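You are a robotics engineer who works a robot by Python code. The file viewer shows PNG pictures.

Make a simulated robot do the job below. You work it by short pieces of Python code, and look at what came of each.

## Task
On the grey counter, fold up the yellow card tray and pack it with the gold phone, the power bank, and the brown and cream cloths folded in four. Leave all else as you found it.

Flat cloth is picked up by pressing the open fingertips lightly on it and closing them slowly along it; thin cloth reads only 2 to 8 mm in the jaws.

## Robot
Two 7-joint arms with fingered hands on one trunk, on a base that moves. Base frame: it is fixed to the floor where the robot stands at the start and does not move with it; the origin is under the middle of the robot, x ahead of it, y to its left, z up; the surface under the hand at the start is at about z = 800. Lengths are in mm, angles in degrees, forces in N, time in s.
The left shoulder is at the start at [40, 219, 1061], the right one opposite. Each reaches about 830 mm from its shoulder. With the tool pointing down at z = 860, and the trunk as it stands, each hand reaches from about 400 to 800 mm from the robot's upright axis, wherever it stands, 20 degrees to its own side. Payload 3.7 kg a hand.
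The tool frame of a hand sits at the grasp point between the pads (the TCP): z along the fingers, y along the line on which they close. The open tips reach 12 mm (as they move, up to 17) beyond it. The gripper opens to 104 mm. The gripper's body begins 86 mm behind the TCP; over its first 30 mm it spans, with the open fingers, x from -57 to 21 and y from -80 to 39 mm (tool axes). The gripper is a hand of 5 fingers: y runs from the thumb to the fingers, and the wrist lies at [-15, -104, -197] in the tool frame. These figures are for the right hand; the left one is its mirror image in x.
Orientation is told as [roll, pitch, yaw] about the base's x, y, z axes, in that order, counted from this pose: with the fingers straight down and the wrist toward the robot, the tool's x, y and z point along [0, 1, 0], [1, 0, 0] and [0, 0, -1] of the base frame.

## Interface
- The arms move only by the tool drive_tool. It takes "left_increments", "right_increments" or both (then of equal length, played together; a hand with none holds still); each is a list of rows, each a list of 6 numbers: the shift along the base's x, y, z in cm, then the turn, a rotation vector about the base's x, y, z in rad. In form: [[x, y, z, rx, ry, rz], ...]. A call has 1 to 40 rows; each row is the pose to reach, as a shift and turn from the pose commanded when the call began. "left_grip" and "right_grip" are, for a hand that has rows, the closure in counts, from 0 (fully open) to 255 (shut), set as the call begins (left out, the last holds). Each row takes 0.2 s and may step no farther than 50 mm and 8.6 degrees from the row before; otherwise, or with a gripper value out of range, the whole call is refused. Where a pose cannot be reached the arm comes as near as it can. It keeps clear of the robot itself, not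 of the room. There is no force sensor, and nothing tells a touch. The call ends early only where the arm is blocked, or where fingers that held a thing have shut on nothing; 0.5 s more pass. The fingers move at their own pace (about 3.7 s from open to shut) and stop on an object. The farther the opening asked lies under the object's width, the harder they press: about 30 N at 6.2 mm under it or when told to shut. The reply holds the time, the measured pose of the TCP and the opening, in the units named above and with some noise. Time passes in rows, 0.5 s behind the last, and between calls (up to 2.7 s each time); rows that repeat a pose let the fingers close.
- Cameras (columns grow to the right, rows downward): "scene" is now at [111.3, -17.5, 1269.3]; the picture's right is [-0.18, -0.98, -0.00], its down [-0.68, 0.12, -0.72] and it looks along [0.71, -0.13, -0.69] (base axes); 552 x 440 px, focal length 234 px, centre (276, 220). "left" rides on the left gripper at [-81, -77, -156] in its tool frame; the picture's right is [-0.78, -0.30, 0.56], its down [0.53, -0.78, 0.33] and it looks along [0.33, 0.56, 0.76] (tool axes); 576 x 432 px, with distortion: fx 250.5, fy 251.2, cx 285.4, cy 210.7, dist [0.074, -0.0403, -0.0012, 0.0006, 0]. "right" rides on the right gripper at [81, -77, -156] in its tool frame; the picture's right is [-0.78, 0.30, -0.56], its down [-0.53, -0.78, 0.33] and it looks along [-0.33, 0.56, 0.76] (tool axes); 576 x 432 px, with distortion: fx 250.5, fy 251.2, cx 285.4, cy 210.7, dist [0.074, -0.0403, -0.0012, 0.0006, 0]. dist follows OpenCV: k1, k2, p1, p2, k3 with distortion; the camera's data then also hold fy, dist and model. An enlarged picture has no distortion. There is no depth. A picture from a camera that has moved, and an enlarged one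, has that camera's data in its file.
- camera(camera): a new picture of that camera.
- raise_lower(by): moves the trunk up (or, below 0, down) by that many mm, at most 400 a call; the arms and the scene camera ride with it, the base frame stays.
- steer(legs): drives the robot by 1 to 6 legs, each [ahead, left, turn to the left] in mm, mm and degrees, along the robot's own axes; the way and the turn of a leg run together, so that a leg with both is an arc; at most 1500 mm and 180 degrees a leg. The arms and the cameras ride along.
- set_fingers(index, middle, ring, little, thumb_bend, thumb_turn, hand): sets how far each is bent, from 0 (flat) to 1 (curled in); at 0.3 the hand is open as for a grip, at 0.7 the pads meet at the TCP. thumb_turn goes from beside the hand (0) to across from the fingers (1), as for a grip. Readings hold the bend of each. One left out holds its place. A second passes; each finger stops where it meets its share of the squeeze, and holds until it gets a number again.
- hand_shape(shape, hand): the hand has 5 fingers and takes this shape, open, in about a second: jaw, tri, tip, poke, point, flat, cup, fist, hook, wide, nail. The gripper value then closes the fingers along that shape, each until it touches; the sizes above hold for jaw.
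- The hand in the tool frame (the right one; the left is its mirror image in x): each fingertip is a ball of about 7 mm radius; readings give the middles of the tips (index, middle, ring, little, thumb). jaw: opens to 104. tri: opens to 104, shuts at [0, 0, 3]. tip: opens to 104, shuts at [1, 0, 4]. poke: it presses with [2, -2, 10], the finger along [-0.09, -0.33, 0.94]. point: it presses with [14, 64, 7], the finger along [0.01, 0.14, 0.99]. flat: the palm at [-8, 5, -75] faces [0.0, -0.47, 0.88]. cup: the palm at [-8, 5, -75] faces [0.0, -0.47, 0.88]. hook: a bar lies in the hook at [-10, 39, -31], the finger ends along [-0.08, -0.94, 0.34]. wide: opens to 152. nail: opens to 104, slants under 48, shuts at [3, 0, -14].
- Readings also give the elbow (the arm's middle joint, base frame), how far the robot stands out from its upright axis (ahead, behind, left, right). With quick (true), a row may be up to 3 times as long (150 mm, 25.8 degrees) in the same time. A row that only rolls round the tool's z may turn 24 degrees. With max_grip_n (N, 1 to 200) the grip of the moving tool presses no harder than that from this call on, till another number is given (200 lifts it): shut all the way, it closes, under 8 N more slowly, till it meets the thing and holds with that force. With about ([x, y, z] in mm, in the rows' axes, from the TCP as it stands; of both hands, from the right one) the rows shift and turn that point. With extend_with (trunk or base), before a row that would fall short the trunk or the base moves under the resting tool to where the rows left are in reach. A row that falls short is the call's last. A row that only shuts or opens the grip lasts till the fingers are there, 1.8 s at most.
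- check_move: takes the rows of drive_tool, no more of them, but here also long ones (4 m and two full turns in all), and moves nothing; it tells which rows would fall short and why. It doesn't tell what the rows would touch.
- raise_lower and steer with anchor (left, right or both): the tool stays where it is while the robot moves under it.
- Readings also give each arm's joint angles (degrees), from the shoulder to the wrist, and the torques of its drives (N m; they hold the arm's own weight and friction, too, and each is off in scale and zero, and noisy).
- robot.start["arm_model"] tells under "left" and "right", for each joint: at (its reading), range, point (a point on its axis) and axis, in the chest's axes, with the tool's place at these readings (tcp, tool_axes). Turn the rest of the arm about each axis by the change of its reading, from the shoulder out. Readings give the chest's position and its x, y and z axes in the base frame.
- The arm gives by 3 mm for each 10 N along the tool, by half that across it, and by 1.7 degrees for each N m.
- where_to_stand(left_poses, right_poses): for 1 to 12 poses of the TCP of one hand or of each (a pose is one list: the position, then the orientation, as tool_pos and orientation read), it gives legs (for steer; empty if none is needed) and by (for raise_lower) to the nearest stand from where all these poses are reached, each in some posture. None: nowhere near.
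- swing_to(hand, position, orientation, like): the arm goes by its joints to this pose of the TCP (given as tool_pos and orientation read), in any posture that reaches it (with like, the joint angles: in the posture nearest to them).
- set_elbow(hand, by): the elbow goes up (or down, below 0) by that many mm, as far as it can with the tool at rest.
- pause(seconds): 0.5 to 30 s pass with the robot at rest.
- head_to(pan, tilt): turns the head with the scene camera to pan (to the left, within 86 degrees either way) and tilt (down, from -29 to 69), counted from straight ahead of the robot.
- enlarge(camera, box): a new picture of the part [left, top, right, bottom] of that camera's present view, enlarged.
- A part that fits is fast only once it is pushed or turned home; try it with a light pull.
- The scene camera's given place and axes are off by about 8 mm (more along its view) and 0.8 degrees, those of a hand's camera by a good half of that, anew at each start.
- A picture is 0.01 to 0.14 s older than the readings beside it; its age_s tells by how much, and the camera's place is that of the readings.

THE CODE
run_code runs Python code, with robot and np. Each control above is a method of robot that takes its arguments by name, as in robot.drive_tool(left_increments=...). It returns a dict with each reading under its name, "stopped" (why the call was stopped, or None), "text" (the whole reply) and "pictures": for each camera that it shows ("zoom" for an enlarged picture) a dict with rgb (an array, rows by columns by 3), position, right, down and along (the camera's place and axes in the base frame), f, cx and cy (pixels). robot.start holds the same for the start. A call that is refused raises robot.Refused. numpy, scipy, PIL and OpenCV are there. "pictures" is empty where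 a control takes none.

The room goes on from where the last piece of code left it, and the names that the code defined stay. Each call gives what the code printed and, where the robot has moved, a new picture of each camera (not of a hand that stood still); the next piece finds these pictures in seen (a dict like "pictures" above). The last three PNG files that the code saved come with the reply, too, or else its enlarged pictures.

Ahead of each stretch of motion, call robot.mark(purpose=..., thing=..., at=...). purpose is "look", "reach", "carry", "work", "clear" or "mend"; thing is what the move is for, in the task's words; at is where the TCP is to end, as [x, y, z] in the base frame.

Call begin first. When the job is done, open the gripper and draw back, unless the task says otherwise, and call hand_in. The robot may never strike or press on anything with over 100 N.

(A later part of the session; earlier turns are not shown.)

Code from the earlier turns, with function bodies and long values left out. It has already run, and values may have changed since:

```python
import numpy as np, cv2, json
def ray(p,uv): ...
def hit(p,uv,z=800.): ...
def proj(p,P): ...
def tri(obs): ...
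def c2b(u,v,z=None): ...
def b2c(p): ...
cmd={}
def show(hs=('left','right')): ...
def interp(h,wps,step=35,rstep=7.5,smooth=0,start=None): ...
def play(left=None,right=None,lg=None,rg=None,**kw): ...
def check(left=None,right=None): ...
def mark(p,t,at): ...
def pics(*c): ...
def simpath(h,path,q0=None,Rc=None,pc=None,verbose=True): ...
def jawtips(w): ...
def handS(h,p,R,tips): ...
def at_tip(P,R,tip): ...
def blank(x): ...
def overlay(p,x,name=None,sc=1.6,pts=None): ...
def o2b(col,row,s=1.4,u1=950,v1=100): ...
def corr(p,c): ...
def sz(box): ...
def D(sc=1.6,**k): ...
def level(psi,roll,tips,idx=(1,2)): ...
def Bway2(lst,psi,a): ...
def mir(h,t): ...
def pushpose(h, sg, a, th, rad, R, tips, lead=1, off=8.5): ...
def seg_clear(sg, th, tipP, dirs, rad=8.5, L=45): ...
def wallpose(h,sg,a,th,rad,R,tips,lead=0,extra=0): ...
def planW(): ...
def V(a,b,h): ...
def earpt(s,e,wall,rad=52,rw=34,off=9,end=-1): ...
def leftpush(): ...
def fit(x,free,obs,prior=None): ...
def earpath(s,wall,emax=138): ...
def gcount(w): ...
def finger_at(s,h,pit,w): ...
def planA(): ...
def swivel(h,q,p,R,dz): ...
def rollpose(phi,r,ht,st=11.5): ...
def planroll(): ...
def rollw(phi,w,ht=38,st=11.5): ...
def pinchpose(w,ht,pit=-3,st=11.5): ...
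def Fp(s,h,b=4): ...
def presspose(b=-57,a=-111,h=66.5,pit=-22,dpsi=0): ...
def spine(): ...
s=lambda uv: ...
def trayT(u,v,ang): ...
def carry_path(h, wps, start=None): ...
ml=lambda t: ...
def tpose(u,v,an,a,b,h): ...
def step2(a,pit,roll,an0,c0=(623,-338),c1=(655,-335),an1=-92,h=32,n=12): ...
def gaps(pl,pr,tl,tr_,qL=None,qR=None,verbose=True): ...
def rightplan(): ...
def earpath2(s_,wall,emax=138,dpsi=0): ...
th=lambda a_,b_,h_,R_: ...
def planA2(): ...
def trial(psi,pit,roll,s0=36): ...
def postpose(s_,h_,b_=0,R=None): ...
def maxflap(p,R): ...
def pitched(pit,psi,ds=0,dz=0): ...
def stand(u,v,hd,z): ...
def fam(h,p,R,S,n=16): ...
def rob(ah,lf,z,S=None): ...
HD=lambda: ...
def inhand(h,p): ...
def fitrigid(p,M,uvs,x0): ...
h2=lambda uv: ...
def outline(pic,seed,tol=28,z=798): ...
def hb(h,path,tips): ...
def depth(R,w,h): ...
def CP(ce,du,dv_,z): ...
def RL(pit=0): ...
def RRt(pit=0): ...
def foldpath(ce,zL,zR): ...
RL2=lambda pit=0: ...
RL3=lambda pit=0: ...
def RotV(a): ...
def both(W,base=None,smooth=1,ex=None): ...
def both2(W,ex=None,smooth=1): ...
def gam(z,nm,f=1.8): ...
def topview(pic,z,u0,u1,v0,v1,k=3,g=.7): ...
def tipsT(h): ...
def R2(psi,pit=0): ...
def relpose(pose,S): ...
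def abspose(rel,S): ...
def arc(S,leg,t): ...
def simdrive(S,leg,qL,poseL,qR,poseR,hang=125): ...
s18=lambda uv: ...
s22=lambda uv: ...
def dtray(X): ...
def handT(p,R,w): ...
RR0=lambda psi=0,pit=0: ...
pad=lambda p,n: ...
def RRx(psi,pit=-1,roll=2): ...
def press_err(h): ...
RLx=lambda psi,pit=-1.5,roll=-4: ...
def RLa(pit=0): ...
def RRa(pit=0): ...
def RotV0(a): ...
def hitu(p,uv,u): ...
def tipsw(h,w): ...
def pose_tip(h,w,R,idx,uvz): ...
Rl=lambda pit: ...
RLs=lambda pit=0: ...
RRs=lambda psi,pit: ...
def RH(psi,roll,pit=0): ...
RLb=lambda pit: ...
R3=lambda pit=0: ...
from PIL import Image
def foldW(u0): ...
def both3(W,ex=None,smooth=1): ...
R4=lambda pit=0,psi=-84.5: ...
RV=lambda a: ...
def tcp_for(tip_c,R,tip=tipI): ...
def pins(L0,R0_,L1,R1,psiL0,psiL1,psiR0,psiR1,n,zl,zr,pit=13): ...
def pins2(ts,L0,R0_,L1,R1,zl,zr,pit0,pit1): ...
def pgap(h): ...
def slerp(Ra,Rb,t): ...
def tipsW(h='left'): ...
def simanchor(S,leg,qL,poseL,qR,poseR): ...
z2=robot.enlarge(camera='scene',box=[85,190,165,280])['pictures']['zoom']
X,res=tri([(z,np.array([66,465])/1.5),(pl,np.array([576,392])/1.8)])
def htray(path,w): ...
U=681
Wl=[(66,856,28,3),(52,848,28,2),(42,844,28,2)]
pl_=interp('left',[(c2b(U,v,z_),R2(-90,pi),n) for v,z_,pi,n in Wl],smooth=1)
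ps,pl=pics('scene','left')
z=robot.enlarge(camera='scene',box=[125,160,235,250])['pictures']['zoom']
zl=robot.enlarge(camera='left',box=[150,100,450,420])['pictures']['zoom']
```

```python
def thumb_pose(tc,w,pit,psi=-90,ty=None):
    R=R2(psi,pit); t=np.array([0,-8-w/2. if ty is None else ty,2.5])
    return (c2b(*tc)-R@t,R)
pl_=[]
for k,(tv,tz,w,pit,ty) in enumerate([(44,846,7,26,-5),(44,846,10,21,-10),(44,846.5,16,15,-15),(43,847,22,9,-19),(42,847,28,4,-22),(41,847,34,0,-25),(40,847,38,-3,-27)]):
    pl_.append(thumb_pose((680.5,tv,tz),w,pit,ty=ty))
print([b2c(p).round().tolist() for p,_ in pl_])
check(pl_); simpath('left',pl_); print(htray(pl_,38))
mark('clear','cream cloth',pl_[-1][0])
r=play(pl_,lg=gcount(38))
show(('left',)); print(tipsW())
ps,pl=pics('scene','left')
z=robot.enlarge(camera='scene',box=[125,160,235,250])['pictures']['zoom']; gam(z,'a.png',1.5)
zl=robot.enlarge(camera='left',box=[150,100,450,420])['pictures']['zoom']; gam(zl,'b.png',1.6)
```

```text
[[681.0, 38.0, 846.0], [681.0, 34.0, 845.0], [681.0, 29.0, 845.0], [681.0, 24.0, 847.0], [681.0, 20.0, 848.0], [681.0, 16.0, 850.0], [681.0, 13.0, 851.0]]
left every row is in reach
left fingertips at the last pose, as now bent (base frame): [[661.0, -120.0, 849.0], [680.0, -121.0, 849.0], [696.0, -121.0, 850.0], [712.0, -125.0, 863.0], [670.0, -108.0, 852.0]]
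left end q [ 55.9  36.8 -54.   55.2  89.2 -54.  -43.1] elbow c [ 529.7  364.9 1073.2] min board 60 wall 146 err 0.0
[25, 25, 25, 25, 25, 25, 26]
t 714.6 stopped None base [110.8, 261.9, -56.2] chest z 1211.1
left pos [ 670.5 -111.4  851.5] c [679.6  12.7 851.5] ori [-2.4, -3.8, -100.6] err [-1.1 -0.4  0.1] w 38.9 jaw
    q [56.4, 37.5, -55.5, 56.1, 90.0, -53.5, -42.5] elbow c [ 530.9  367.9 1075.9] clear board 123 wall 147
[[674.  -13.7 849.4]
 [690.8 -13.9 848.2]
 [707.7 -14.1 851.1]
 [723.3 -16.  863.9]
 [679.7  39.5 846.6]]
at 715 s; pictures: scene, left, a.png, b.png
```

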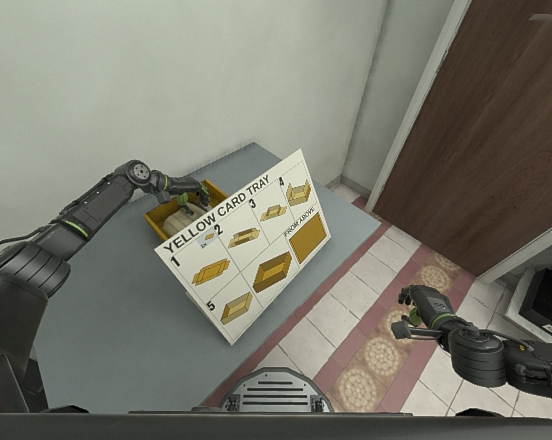

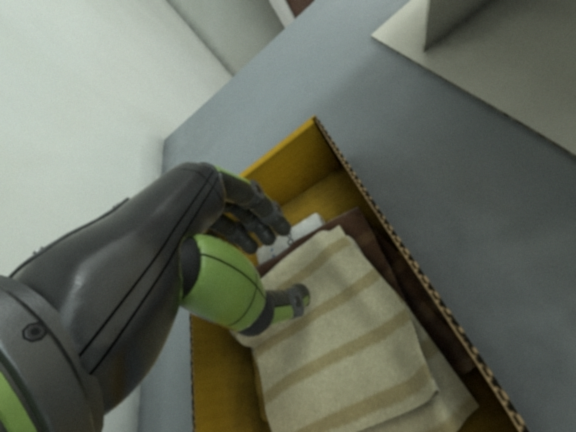

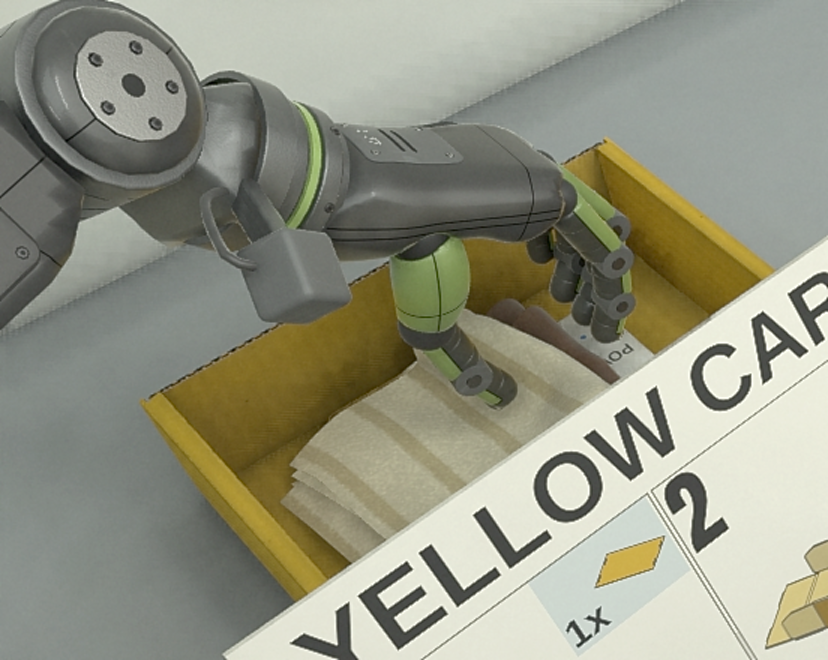

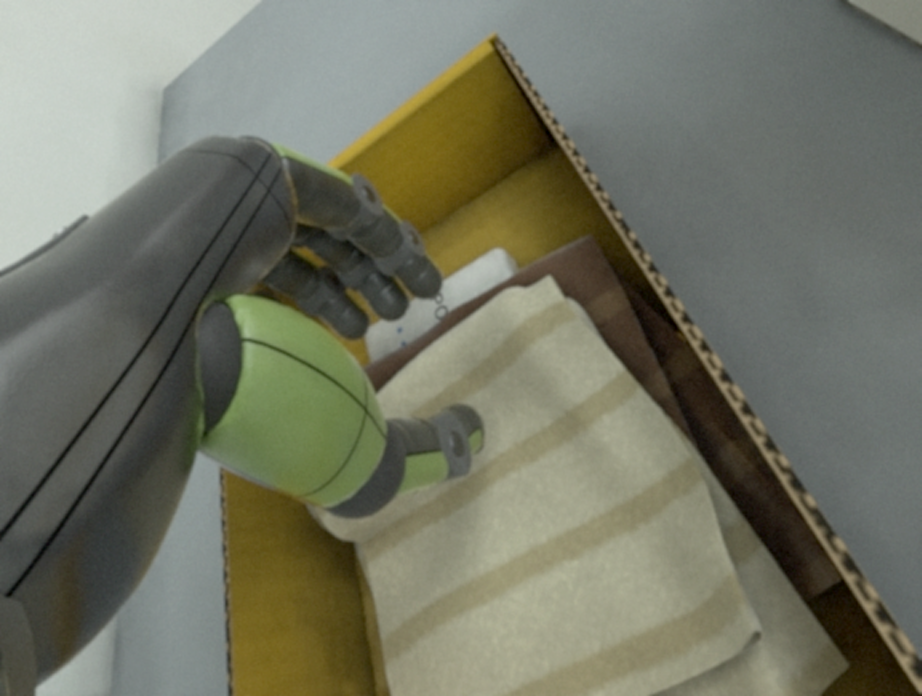

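```python
z=robot.enlarge(camera='scene',box=[158,185,214,230])['pictures']['zoom']; gam(z,'a.png',1.6)
zl=robot.enlarge(camera='left',box=[190,260,320,400])['pictures']['zoom']; gam(zl,'b.png',1.6)
Image.fromarray(topview(pl,832,590,780,-90,170,4)).save('c.png')
```

```text
at 715 s; pictures: a.png, b.png, c.png
```

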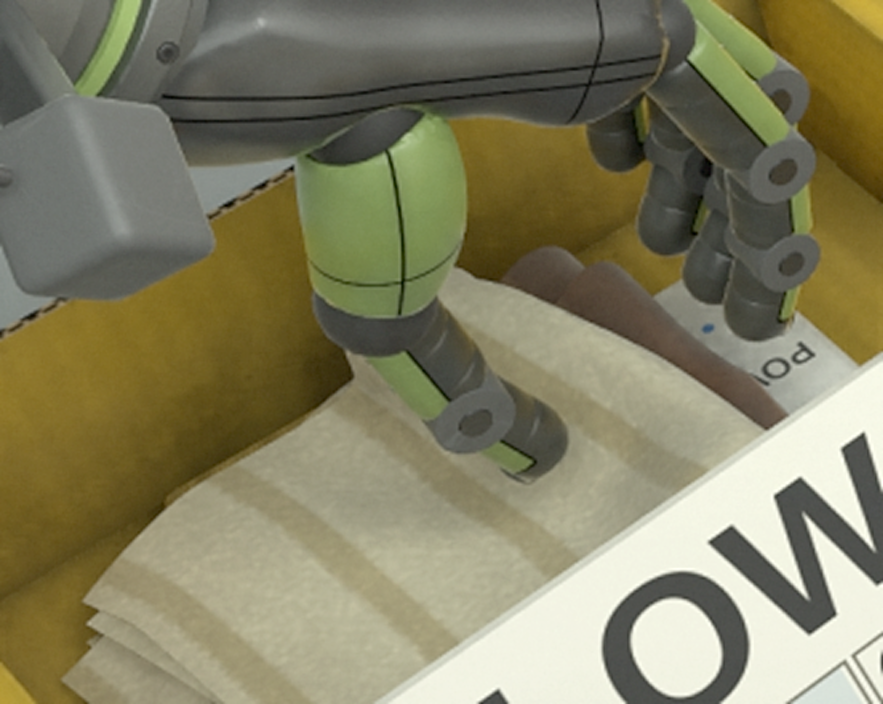

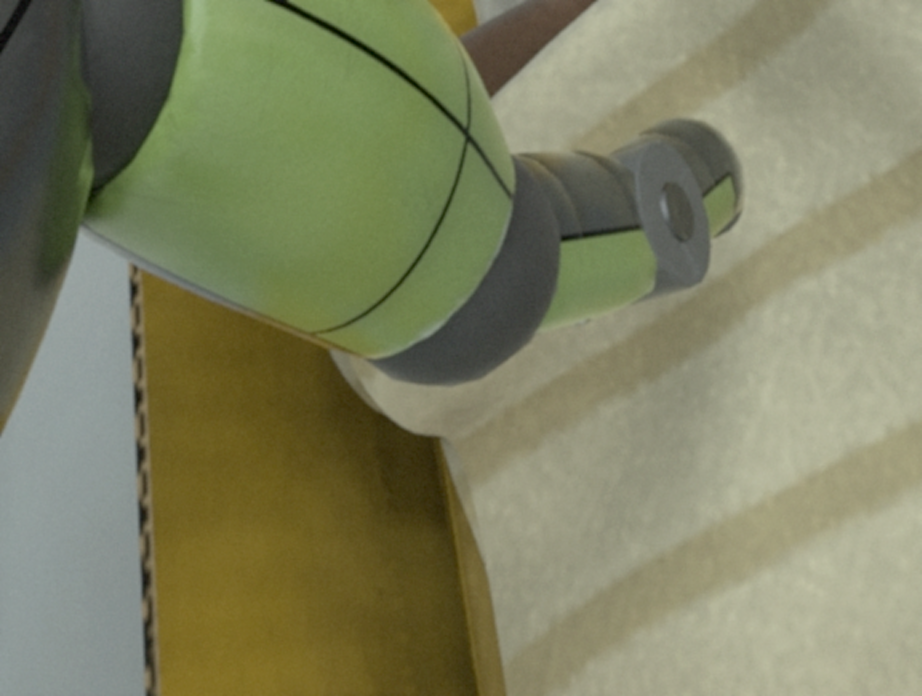

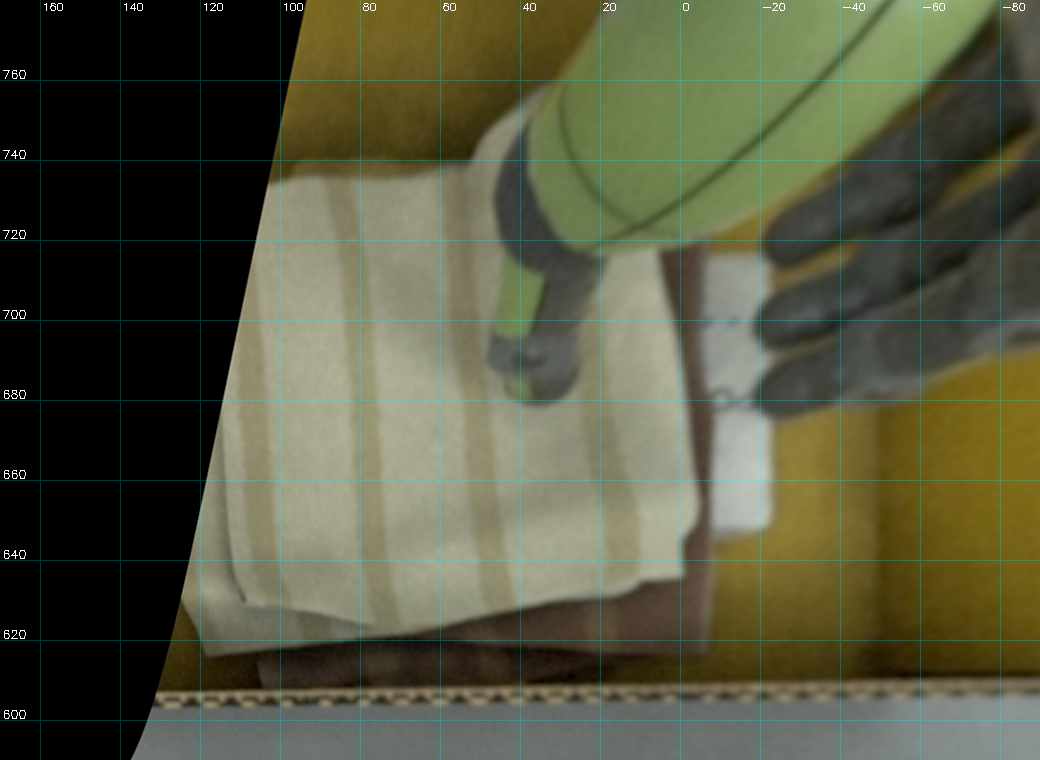

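```python
pl_=interp('left',[(c2b(680,13,872),R2(-90,-2),2),(c2b(682,40,915),R2(-90,8),3),(c2b(690,95,950),R2(-90,20),4)],smooth=1)
check(pl_); simpath('left',pl_); print(htray(pl_,38))
mark('clear','cream cloth',pl_[-1][0])
r=play(pl_)
show(('left',))
ps,pl=pics('scene','left')
z=robot.enlarge(camera='scene',box=[138,170,228,245])['pictures']['zoom']; gam(z,'a.png',1.6)
zl=robot.enlarge(camera='left',box=[170,40,440,330])['pictures']['zoom']; gam(zl,'b.png',1.8)
Image.fromarray(topview(pl,832,590,780,-90,170,4)).save('c.png')
```

```text
left every row is in reach
left fingertips at the last pose, as now bent (base frame): [[684.0, -54.0, 939.0], [701.0, -57.0, 938.0], [718.0, -61.0, 940.0], [732.0, -71.0, 952.0], [699.0, -6.0, 957.0]]
left end q [ 72.3  43.  -63.9  62.3  82.6 -81.1 -28. ] elbow c [ 555.8  376.2 1145.7] min board 123 wall 137 err 0.0
[28, 33, 42, 51, 59, 67, 73, 80, 86]
t 716.8 stopped None base [110.8, 261.9, -56.2] chest z 1211.1
left pos [694.4 -32.1 950.8] c [688.6  95.  950.8] ori [-2.3, 19.0, -100.5] err [-1.4  0.2  0.8] w 38.9 jaw
    q [71.5, 43.4, -62.3, 63.8, 81.6, -81.8, -27.3] elbow c [ 555.4  378.6 1143.1] clear board 150 wall 140
at 717 s; pictures: scene, left, a.png, b.png, c.png
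```

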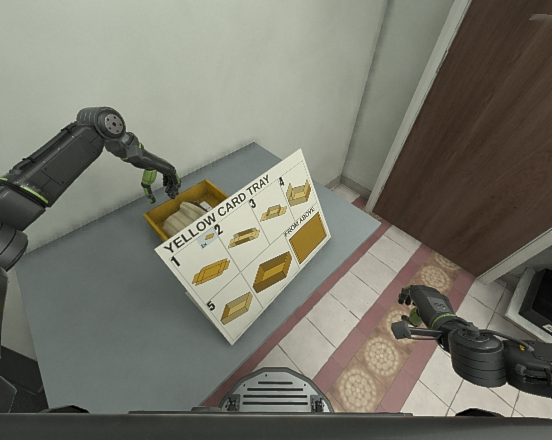

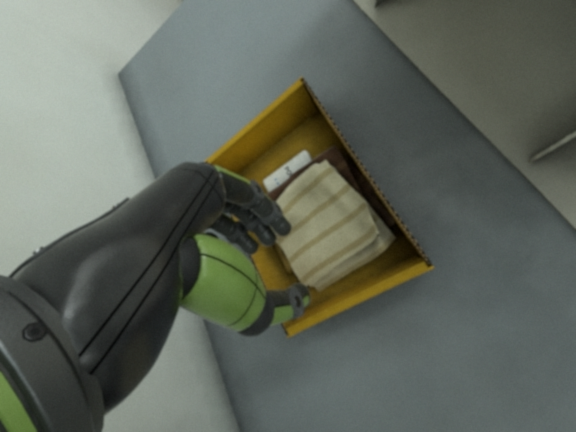

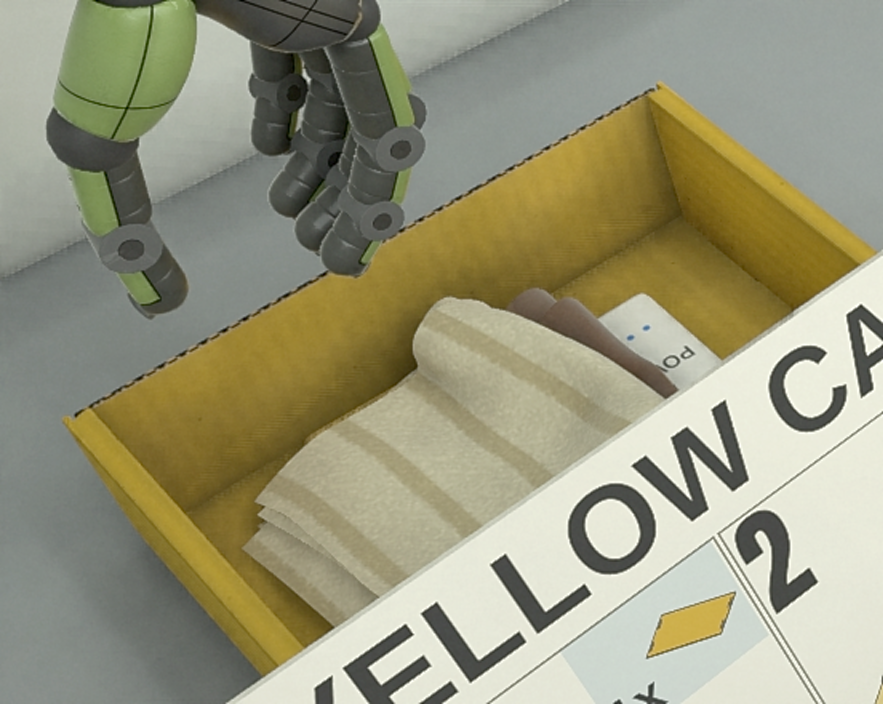

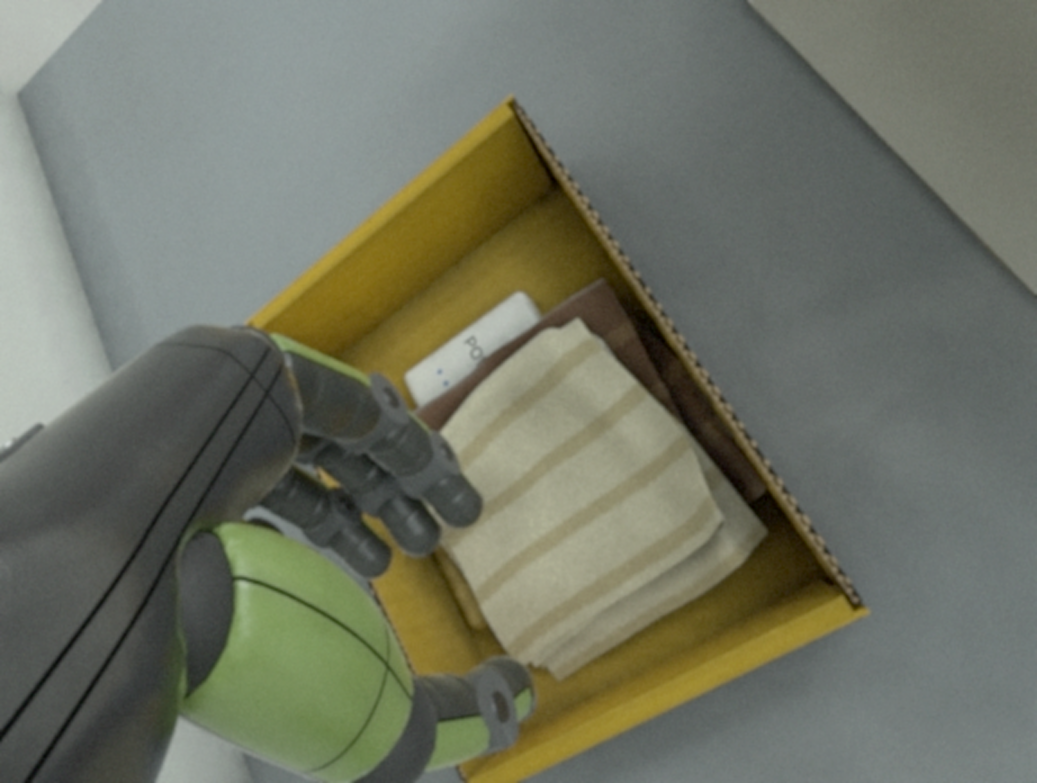

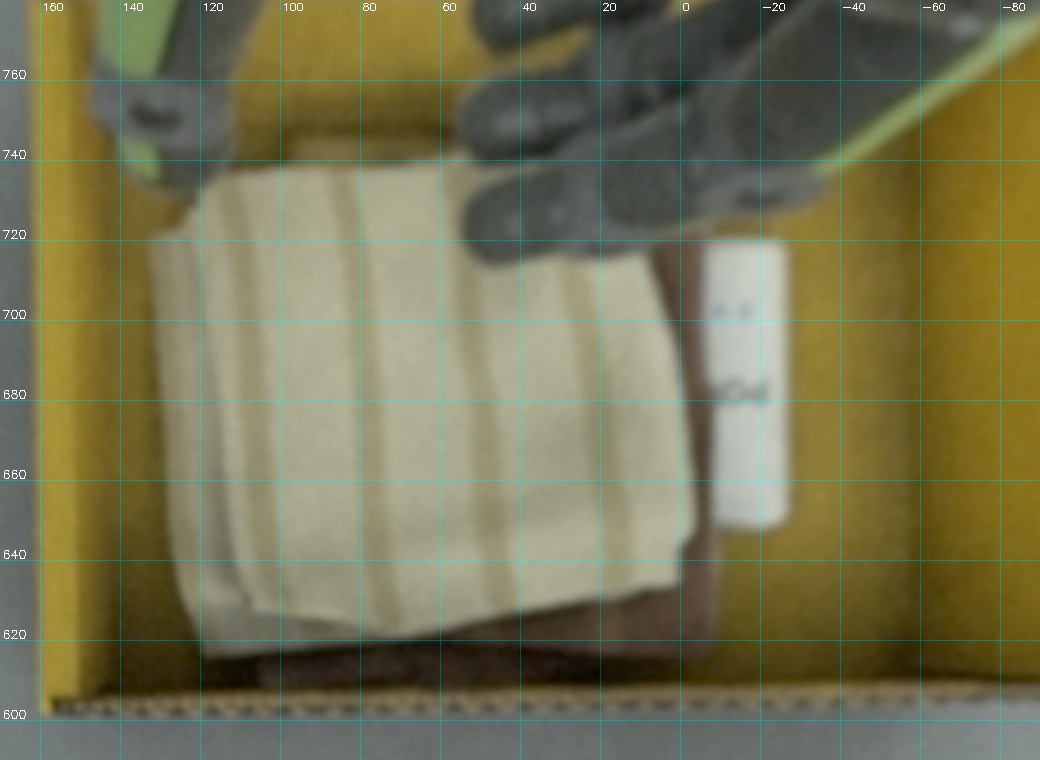

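```python
def at_u(p,uv,u):
    v=ray(p,[uv])[0]; o=np.array(p['position'],float)
    oc=b2c(o); vc=b2c(o+v*100)-oc
    t=(u-oc[0])/vc[0]; return (oc+vc*t).round(1)
for nm,uv in(('loop top',[445,298]),('loop back',[414,345]),('loop foot',[416,372]),('edge mid',[345,418]),('top corner',[257,502]),('2nd',[258,515]),('3rd',[259,530]),('4th',[244,549]),('brown loop',[535,289]),('rim far-left',[75,414]),('rim far-right',[660,85])):
    print(nm,[at_u(z,np.array(uv)/1.6,u).tolist() for u in ((735,745,755) if 'rim' not in nm else (766,774))])
X,res=tri([(z,np.array([257,502])/1.6),(zl,np.array([528,664])/1.8)]); print('top far corner',b2c(X),res)
X,res=tri([(z,np.array([244,549])/1.6),(zl,np.array([562,679])/1.8)]); print('bottom far corner',b2c(X),res)
X,res=tri([(z,np.array([643,293])/1.6),(zl,np.array([404,378])/1.8)]); print('powerbank corner',b2c(X),res)
X,res=tri([(z,np.array([64,418])/1.6),(zl,np.array([470,788])/1.8)]); print('rim corner',b2c(X),res)
```

```text
loop top [[735.0, 27.3, 855.3], [745.0, 24.4, 846.1], [755.0, 21.5, 836.8]]
loop back [[735.0, 43.8, 843.7], [745.0, 41.1, 834.2], [755.0, 38.5, 824.8]]
loop foot [[735.0, 47.0, 832.1], [745.0, 44.5, 822.5], [755.0, 41.9, 812.9]]
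edge mid [[735.0, 75.7, 830.6], [745.0, 73.6, 820.9], [755.0, 71.5, 811.3]]
top corner [[735.0, 114.5, 817.8], [745.0, 113.0, 807.9], [755.0, 111.6, 798.1]]
2nd [[735.0, 116.3, 812.2], [745.0, 114.9, 802.3], [755.0, 113.5, 792.3]]
3rd [[735.0, 118.5, 805.8], [745.0, 117.2, 795.7], [755.0, 115.8, 785.7]]
4th [[735.0, 125.9, 801.7], [745.0, 124.6, 791.6], [755.0, 123.4, 781.4]]
brown loop [[735.0, -3.9, 837.3], [745.0, -7.3, 827.8], [755.0, -10.7, 818.2]]
rim far-left [[766.0, 144.8, 864.1], [774.0, 144.0, 857.1]]
rim far-right [[766.0, -87.7, 864.8], [774.0, -91.3, 857.9]]
top far corner [732.8 118.3 821.3] [3.5 3.5]
bottom far corner [724.  130.8 814.4] [3.6 3.6]
powerbank corner [727.2 -36.5 813.1] [3.4 3.4]
rim corner [756.8 149.9 873.4] [1.1 1.1]
at 717 s; pictures: none, as the robot has not moved
```

```python
end=(c2b(590,350,1000),R2(-75,8))
pl_=interp('left',[(c2b(672,200,985),R2(-88,18),4),(end[0],end[1],7)],smooth=2)
check(pl_); simpath('left',pl_); print(hb('left',pl_,ml(jawtips(104))),htray(pl_,104))
mark('clear','cream cloth',end[0])
r=play(pl_,[cmd['right']],lg=0,rg=0)
show()
ps,pl=pics('scene','left')
z=robot.enlarge(camera='scene',box=[130,165,240,250])['pictures']['zoom']; gam(z,'a.png',1.6)
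uv=proj(pl,[c2b(685,37,840)])[0]; print(uv)
x0=int(np.clip(uv[0]-90,0,576-180)); y0=int(np.clip(uv[1]-80,0,432-160))
zl=robot.enlarge(camera='left',box=[x0,y0,x0+180,y0+160])['pictures']['zoom']; gam(zl,'b.png',1.6)
gam(ps,'c.png',1.9)
```

```text
left every row is in reach
left fingertips at the last pose, as now bent (base frame): [[638.0, 211.0, 994.0], [655.0, 212.0, 993.0], [672.0, 213.0, 995.0], [688.0, 210.0, 1008.0], [640.0, 264.0, 1001.0]]
left end q [ 53.3 109.1 -63.4 118.4 110.1 -49.8 -23.4] elbow c [ 419.9  662.4 1270.5] min board 145 wall 141 err 0.0
152.4669020945815 [84, 88, 85, 88, 94, 102, 112, 125, 140, 157, 175]
t 720.2 stopped None base [110.8, 261.9, -56.2] chest z 1213.0
left pos [ 642.1  237.6 1000.7] c [ 588.   350.6 1000.7] ori [-2.5, 7.0, -85.6] err [-1.8  1.   0.7] w 101.4 jaw
    q [58.5, 108.7, -67.3, 118.8, 108.6, -51.4, -22.8] elbow c [ 417.9  664.2 1264.1] clear board 189 wall 257
right pos [   5.7 -171.6  821.8] c [  36.9 -167.7  821.8] ori [0.0, -7.9, -68.0] err [-1.  -0.2  0.1] w 101.5 jaw
    q [50.4, 84.3, -109.2, 136.0, -14.4, -61.2, 109.4] elbow c [-268.7 -147.6 1176.1] clear board 274 wall 823
[258.5 112.7]
at 720 s; pictures: scene, right, left, a.png, b.png, c.png
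```

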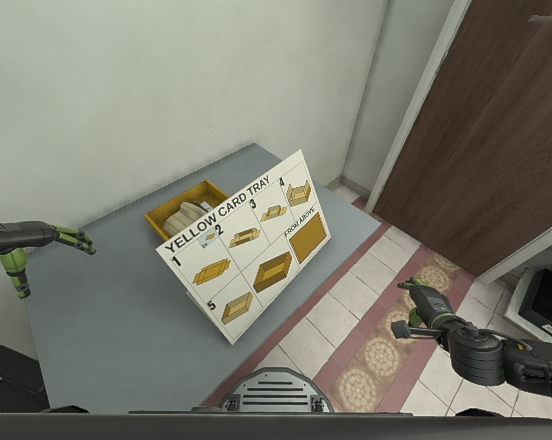

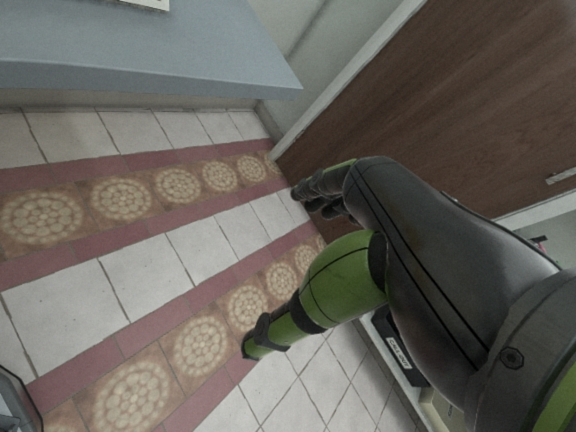

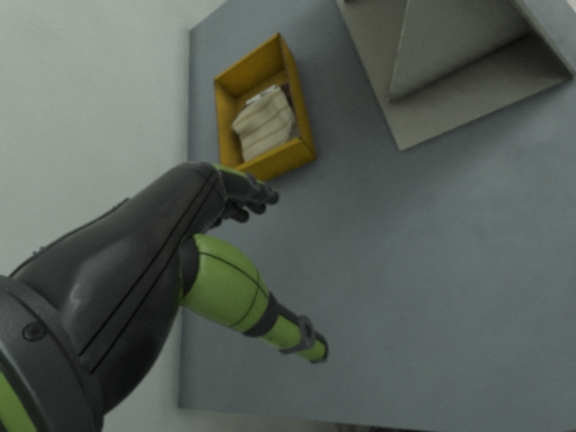

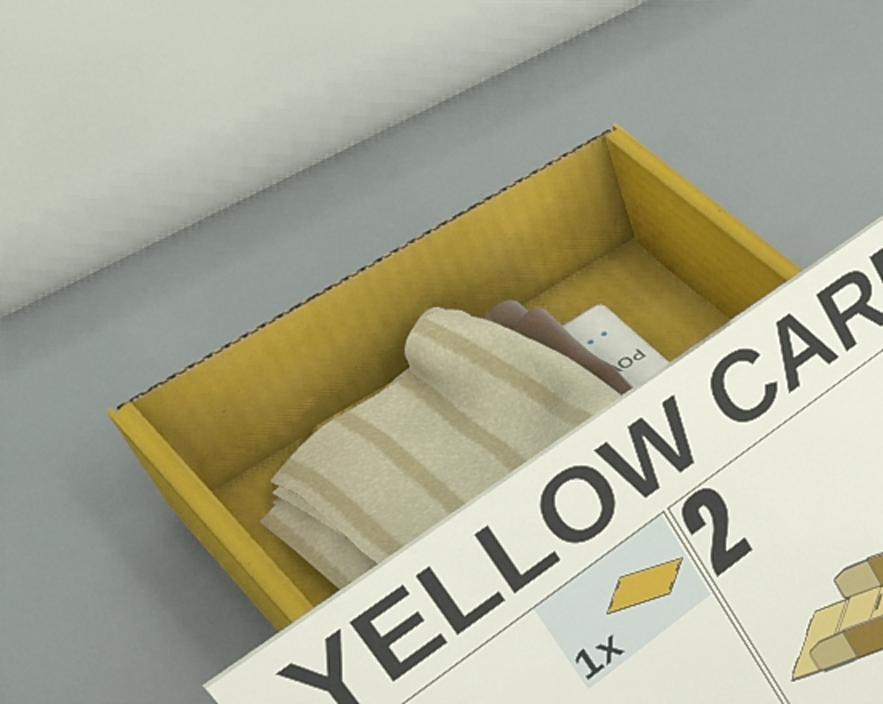

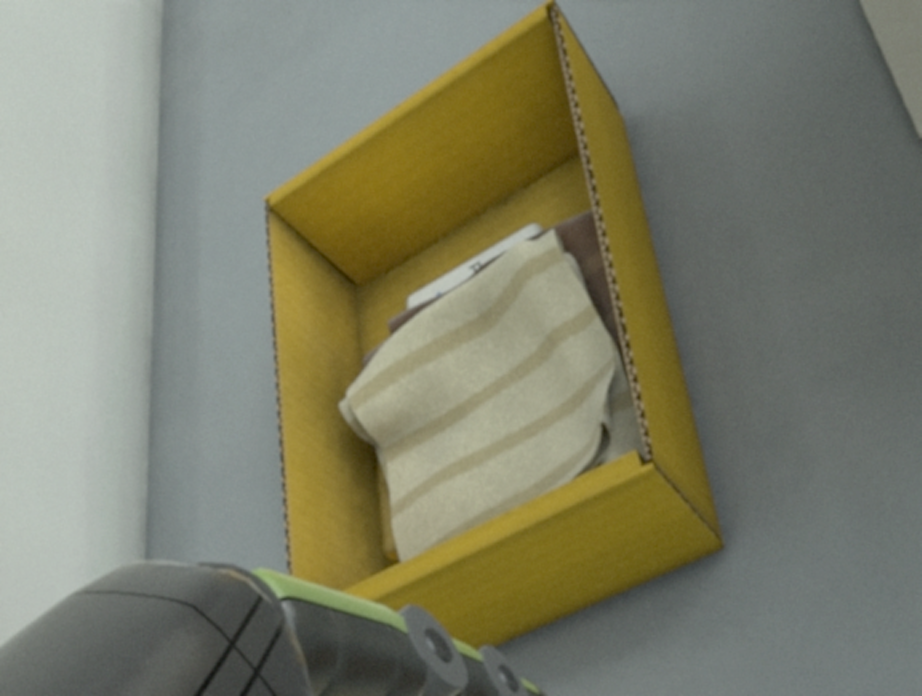

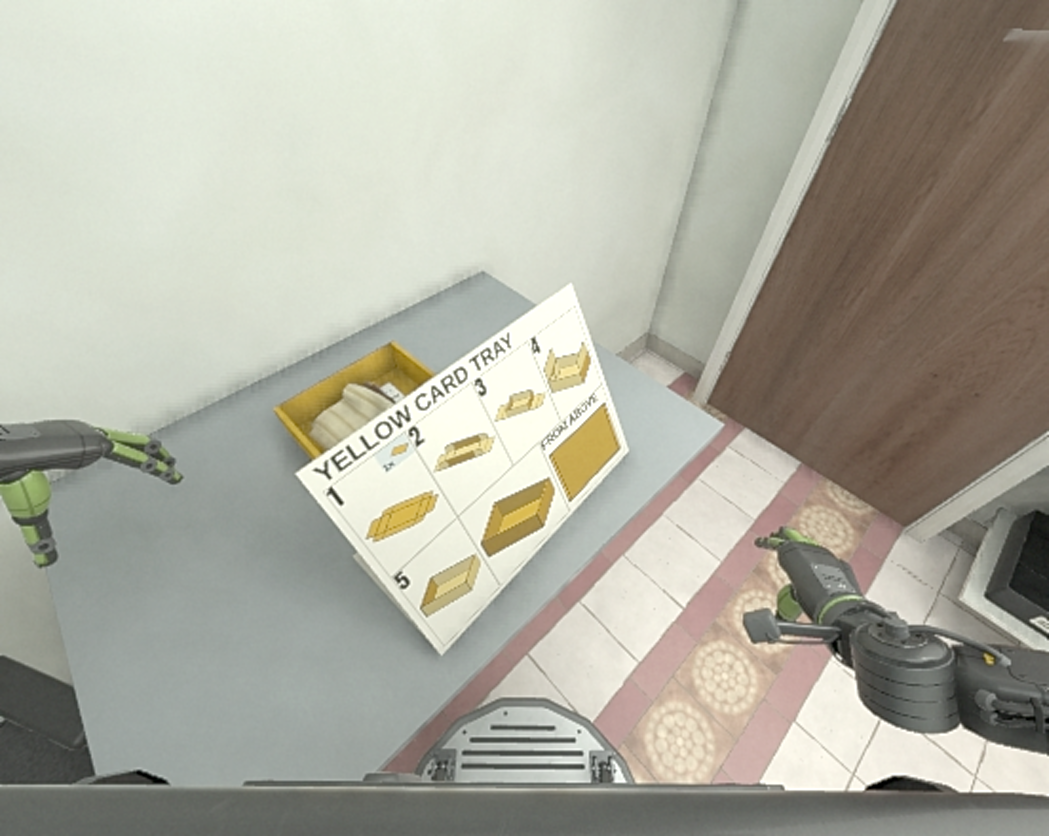

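```python
for nm,uv in(('loop top',[437,307]),('loop back',[405,350]),('loop foot',[409,370]),('top corner',[272,484]),('4th',[260,523])):
    print(nm,[at_u(z,np.array(uv)/1.6,u).tolist() for u in (735,745)])
X,res=tri([(z,np.array([428,311])/1.6),(zl,np.array([342,402])/1.6)]); print('loop tip',b2c(X),res)
X,res=tri([(z,np.array([409,370])/1.6),(zl,np.array([378,447])/1.6)]); print('loop foot',b2c(X),res)
X,res=tri([(z,np.array([615,125])/1.6),(zl,np.array([266,202])/1.6)]); print('rim far-right',b2c(X),res)
z3=robot.enlarge(camera='scene',box=[160,190,216,235])['pictures']['zoom']; gam(z3,'a.png',1.6)
zl3=robot.enlarge(camera='left',box=[215,70,310,165])['pictures']['zoom']; gam(zl3,'b.png',1.6)
```

```text
loop top [[735.0, 25.4, 854.8], [745.0, 22.5, 845.6]]
loop back [[735.0, 44.5, 843.3], [745.0, 41.8, 833.8]]
loop foot [[735.0, 46.4, 832.5], [745.0, 43.8, 822.9]]
top corner [[735.0, 114.9, 817.1], [745.0, 113.5, 807.2]]
4th [[735.0, 126.4, 801.7], [745.0, 125.2, 791.5]]
loop tip [757.2  23.2 832.6] [1.8 1.8]
loop foot [750.   42.6 816.6] [1.1 1.1]
rim far-right [775.1 -92.  856.1] [1.6 1.6]
at 720 s; pictures: a.png, b.png
```

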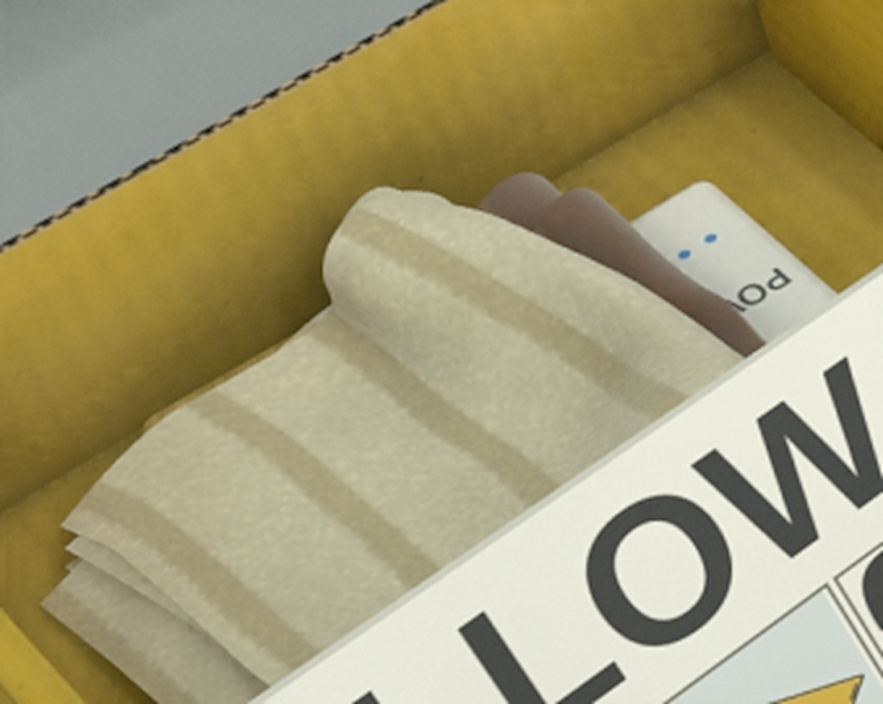

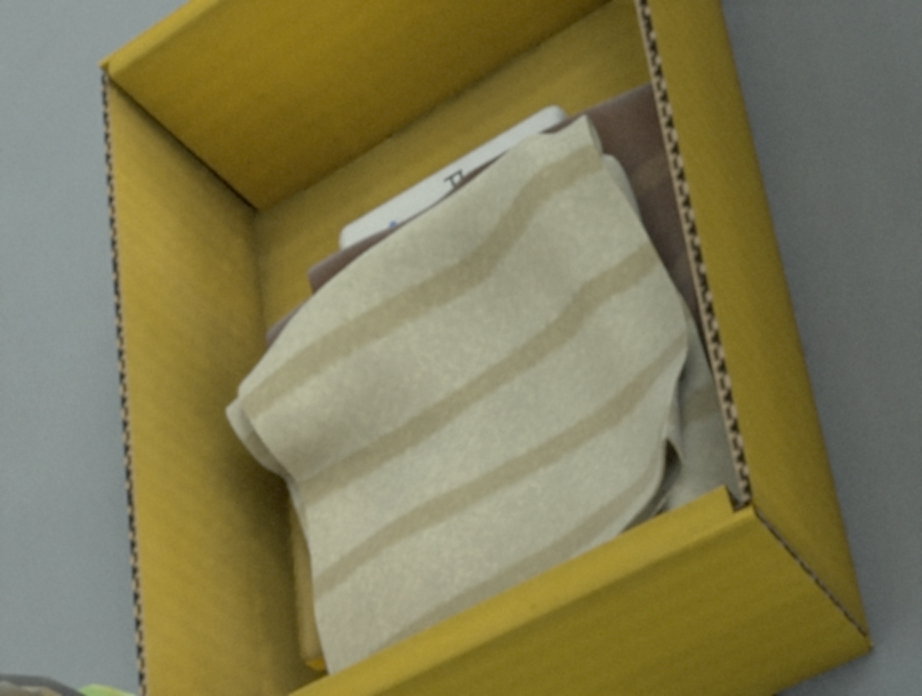

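Request:
hand_in()

```text
Handed in.
```

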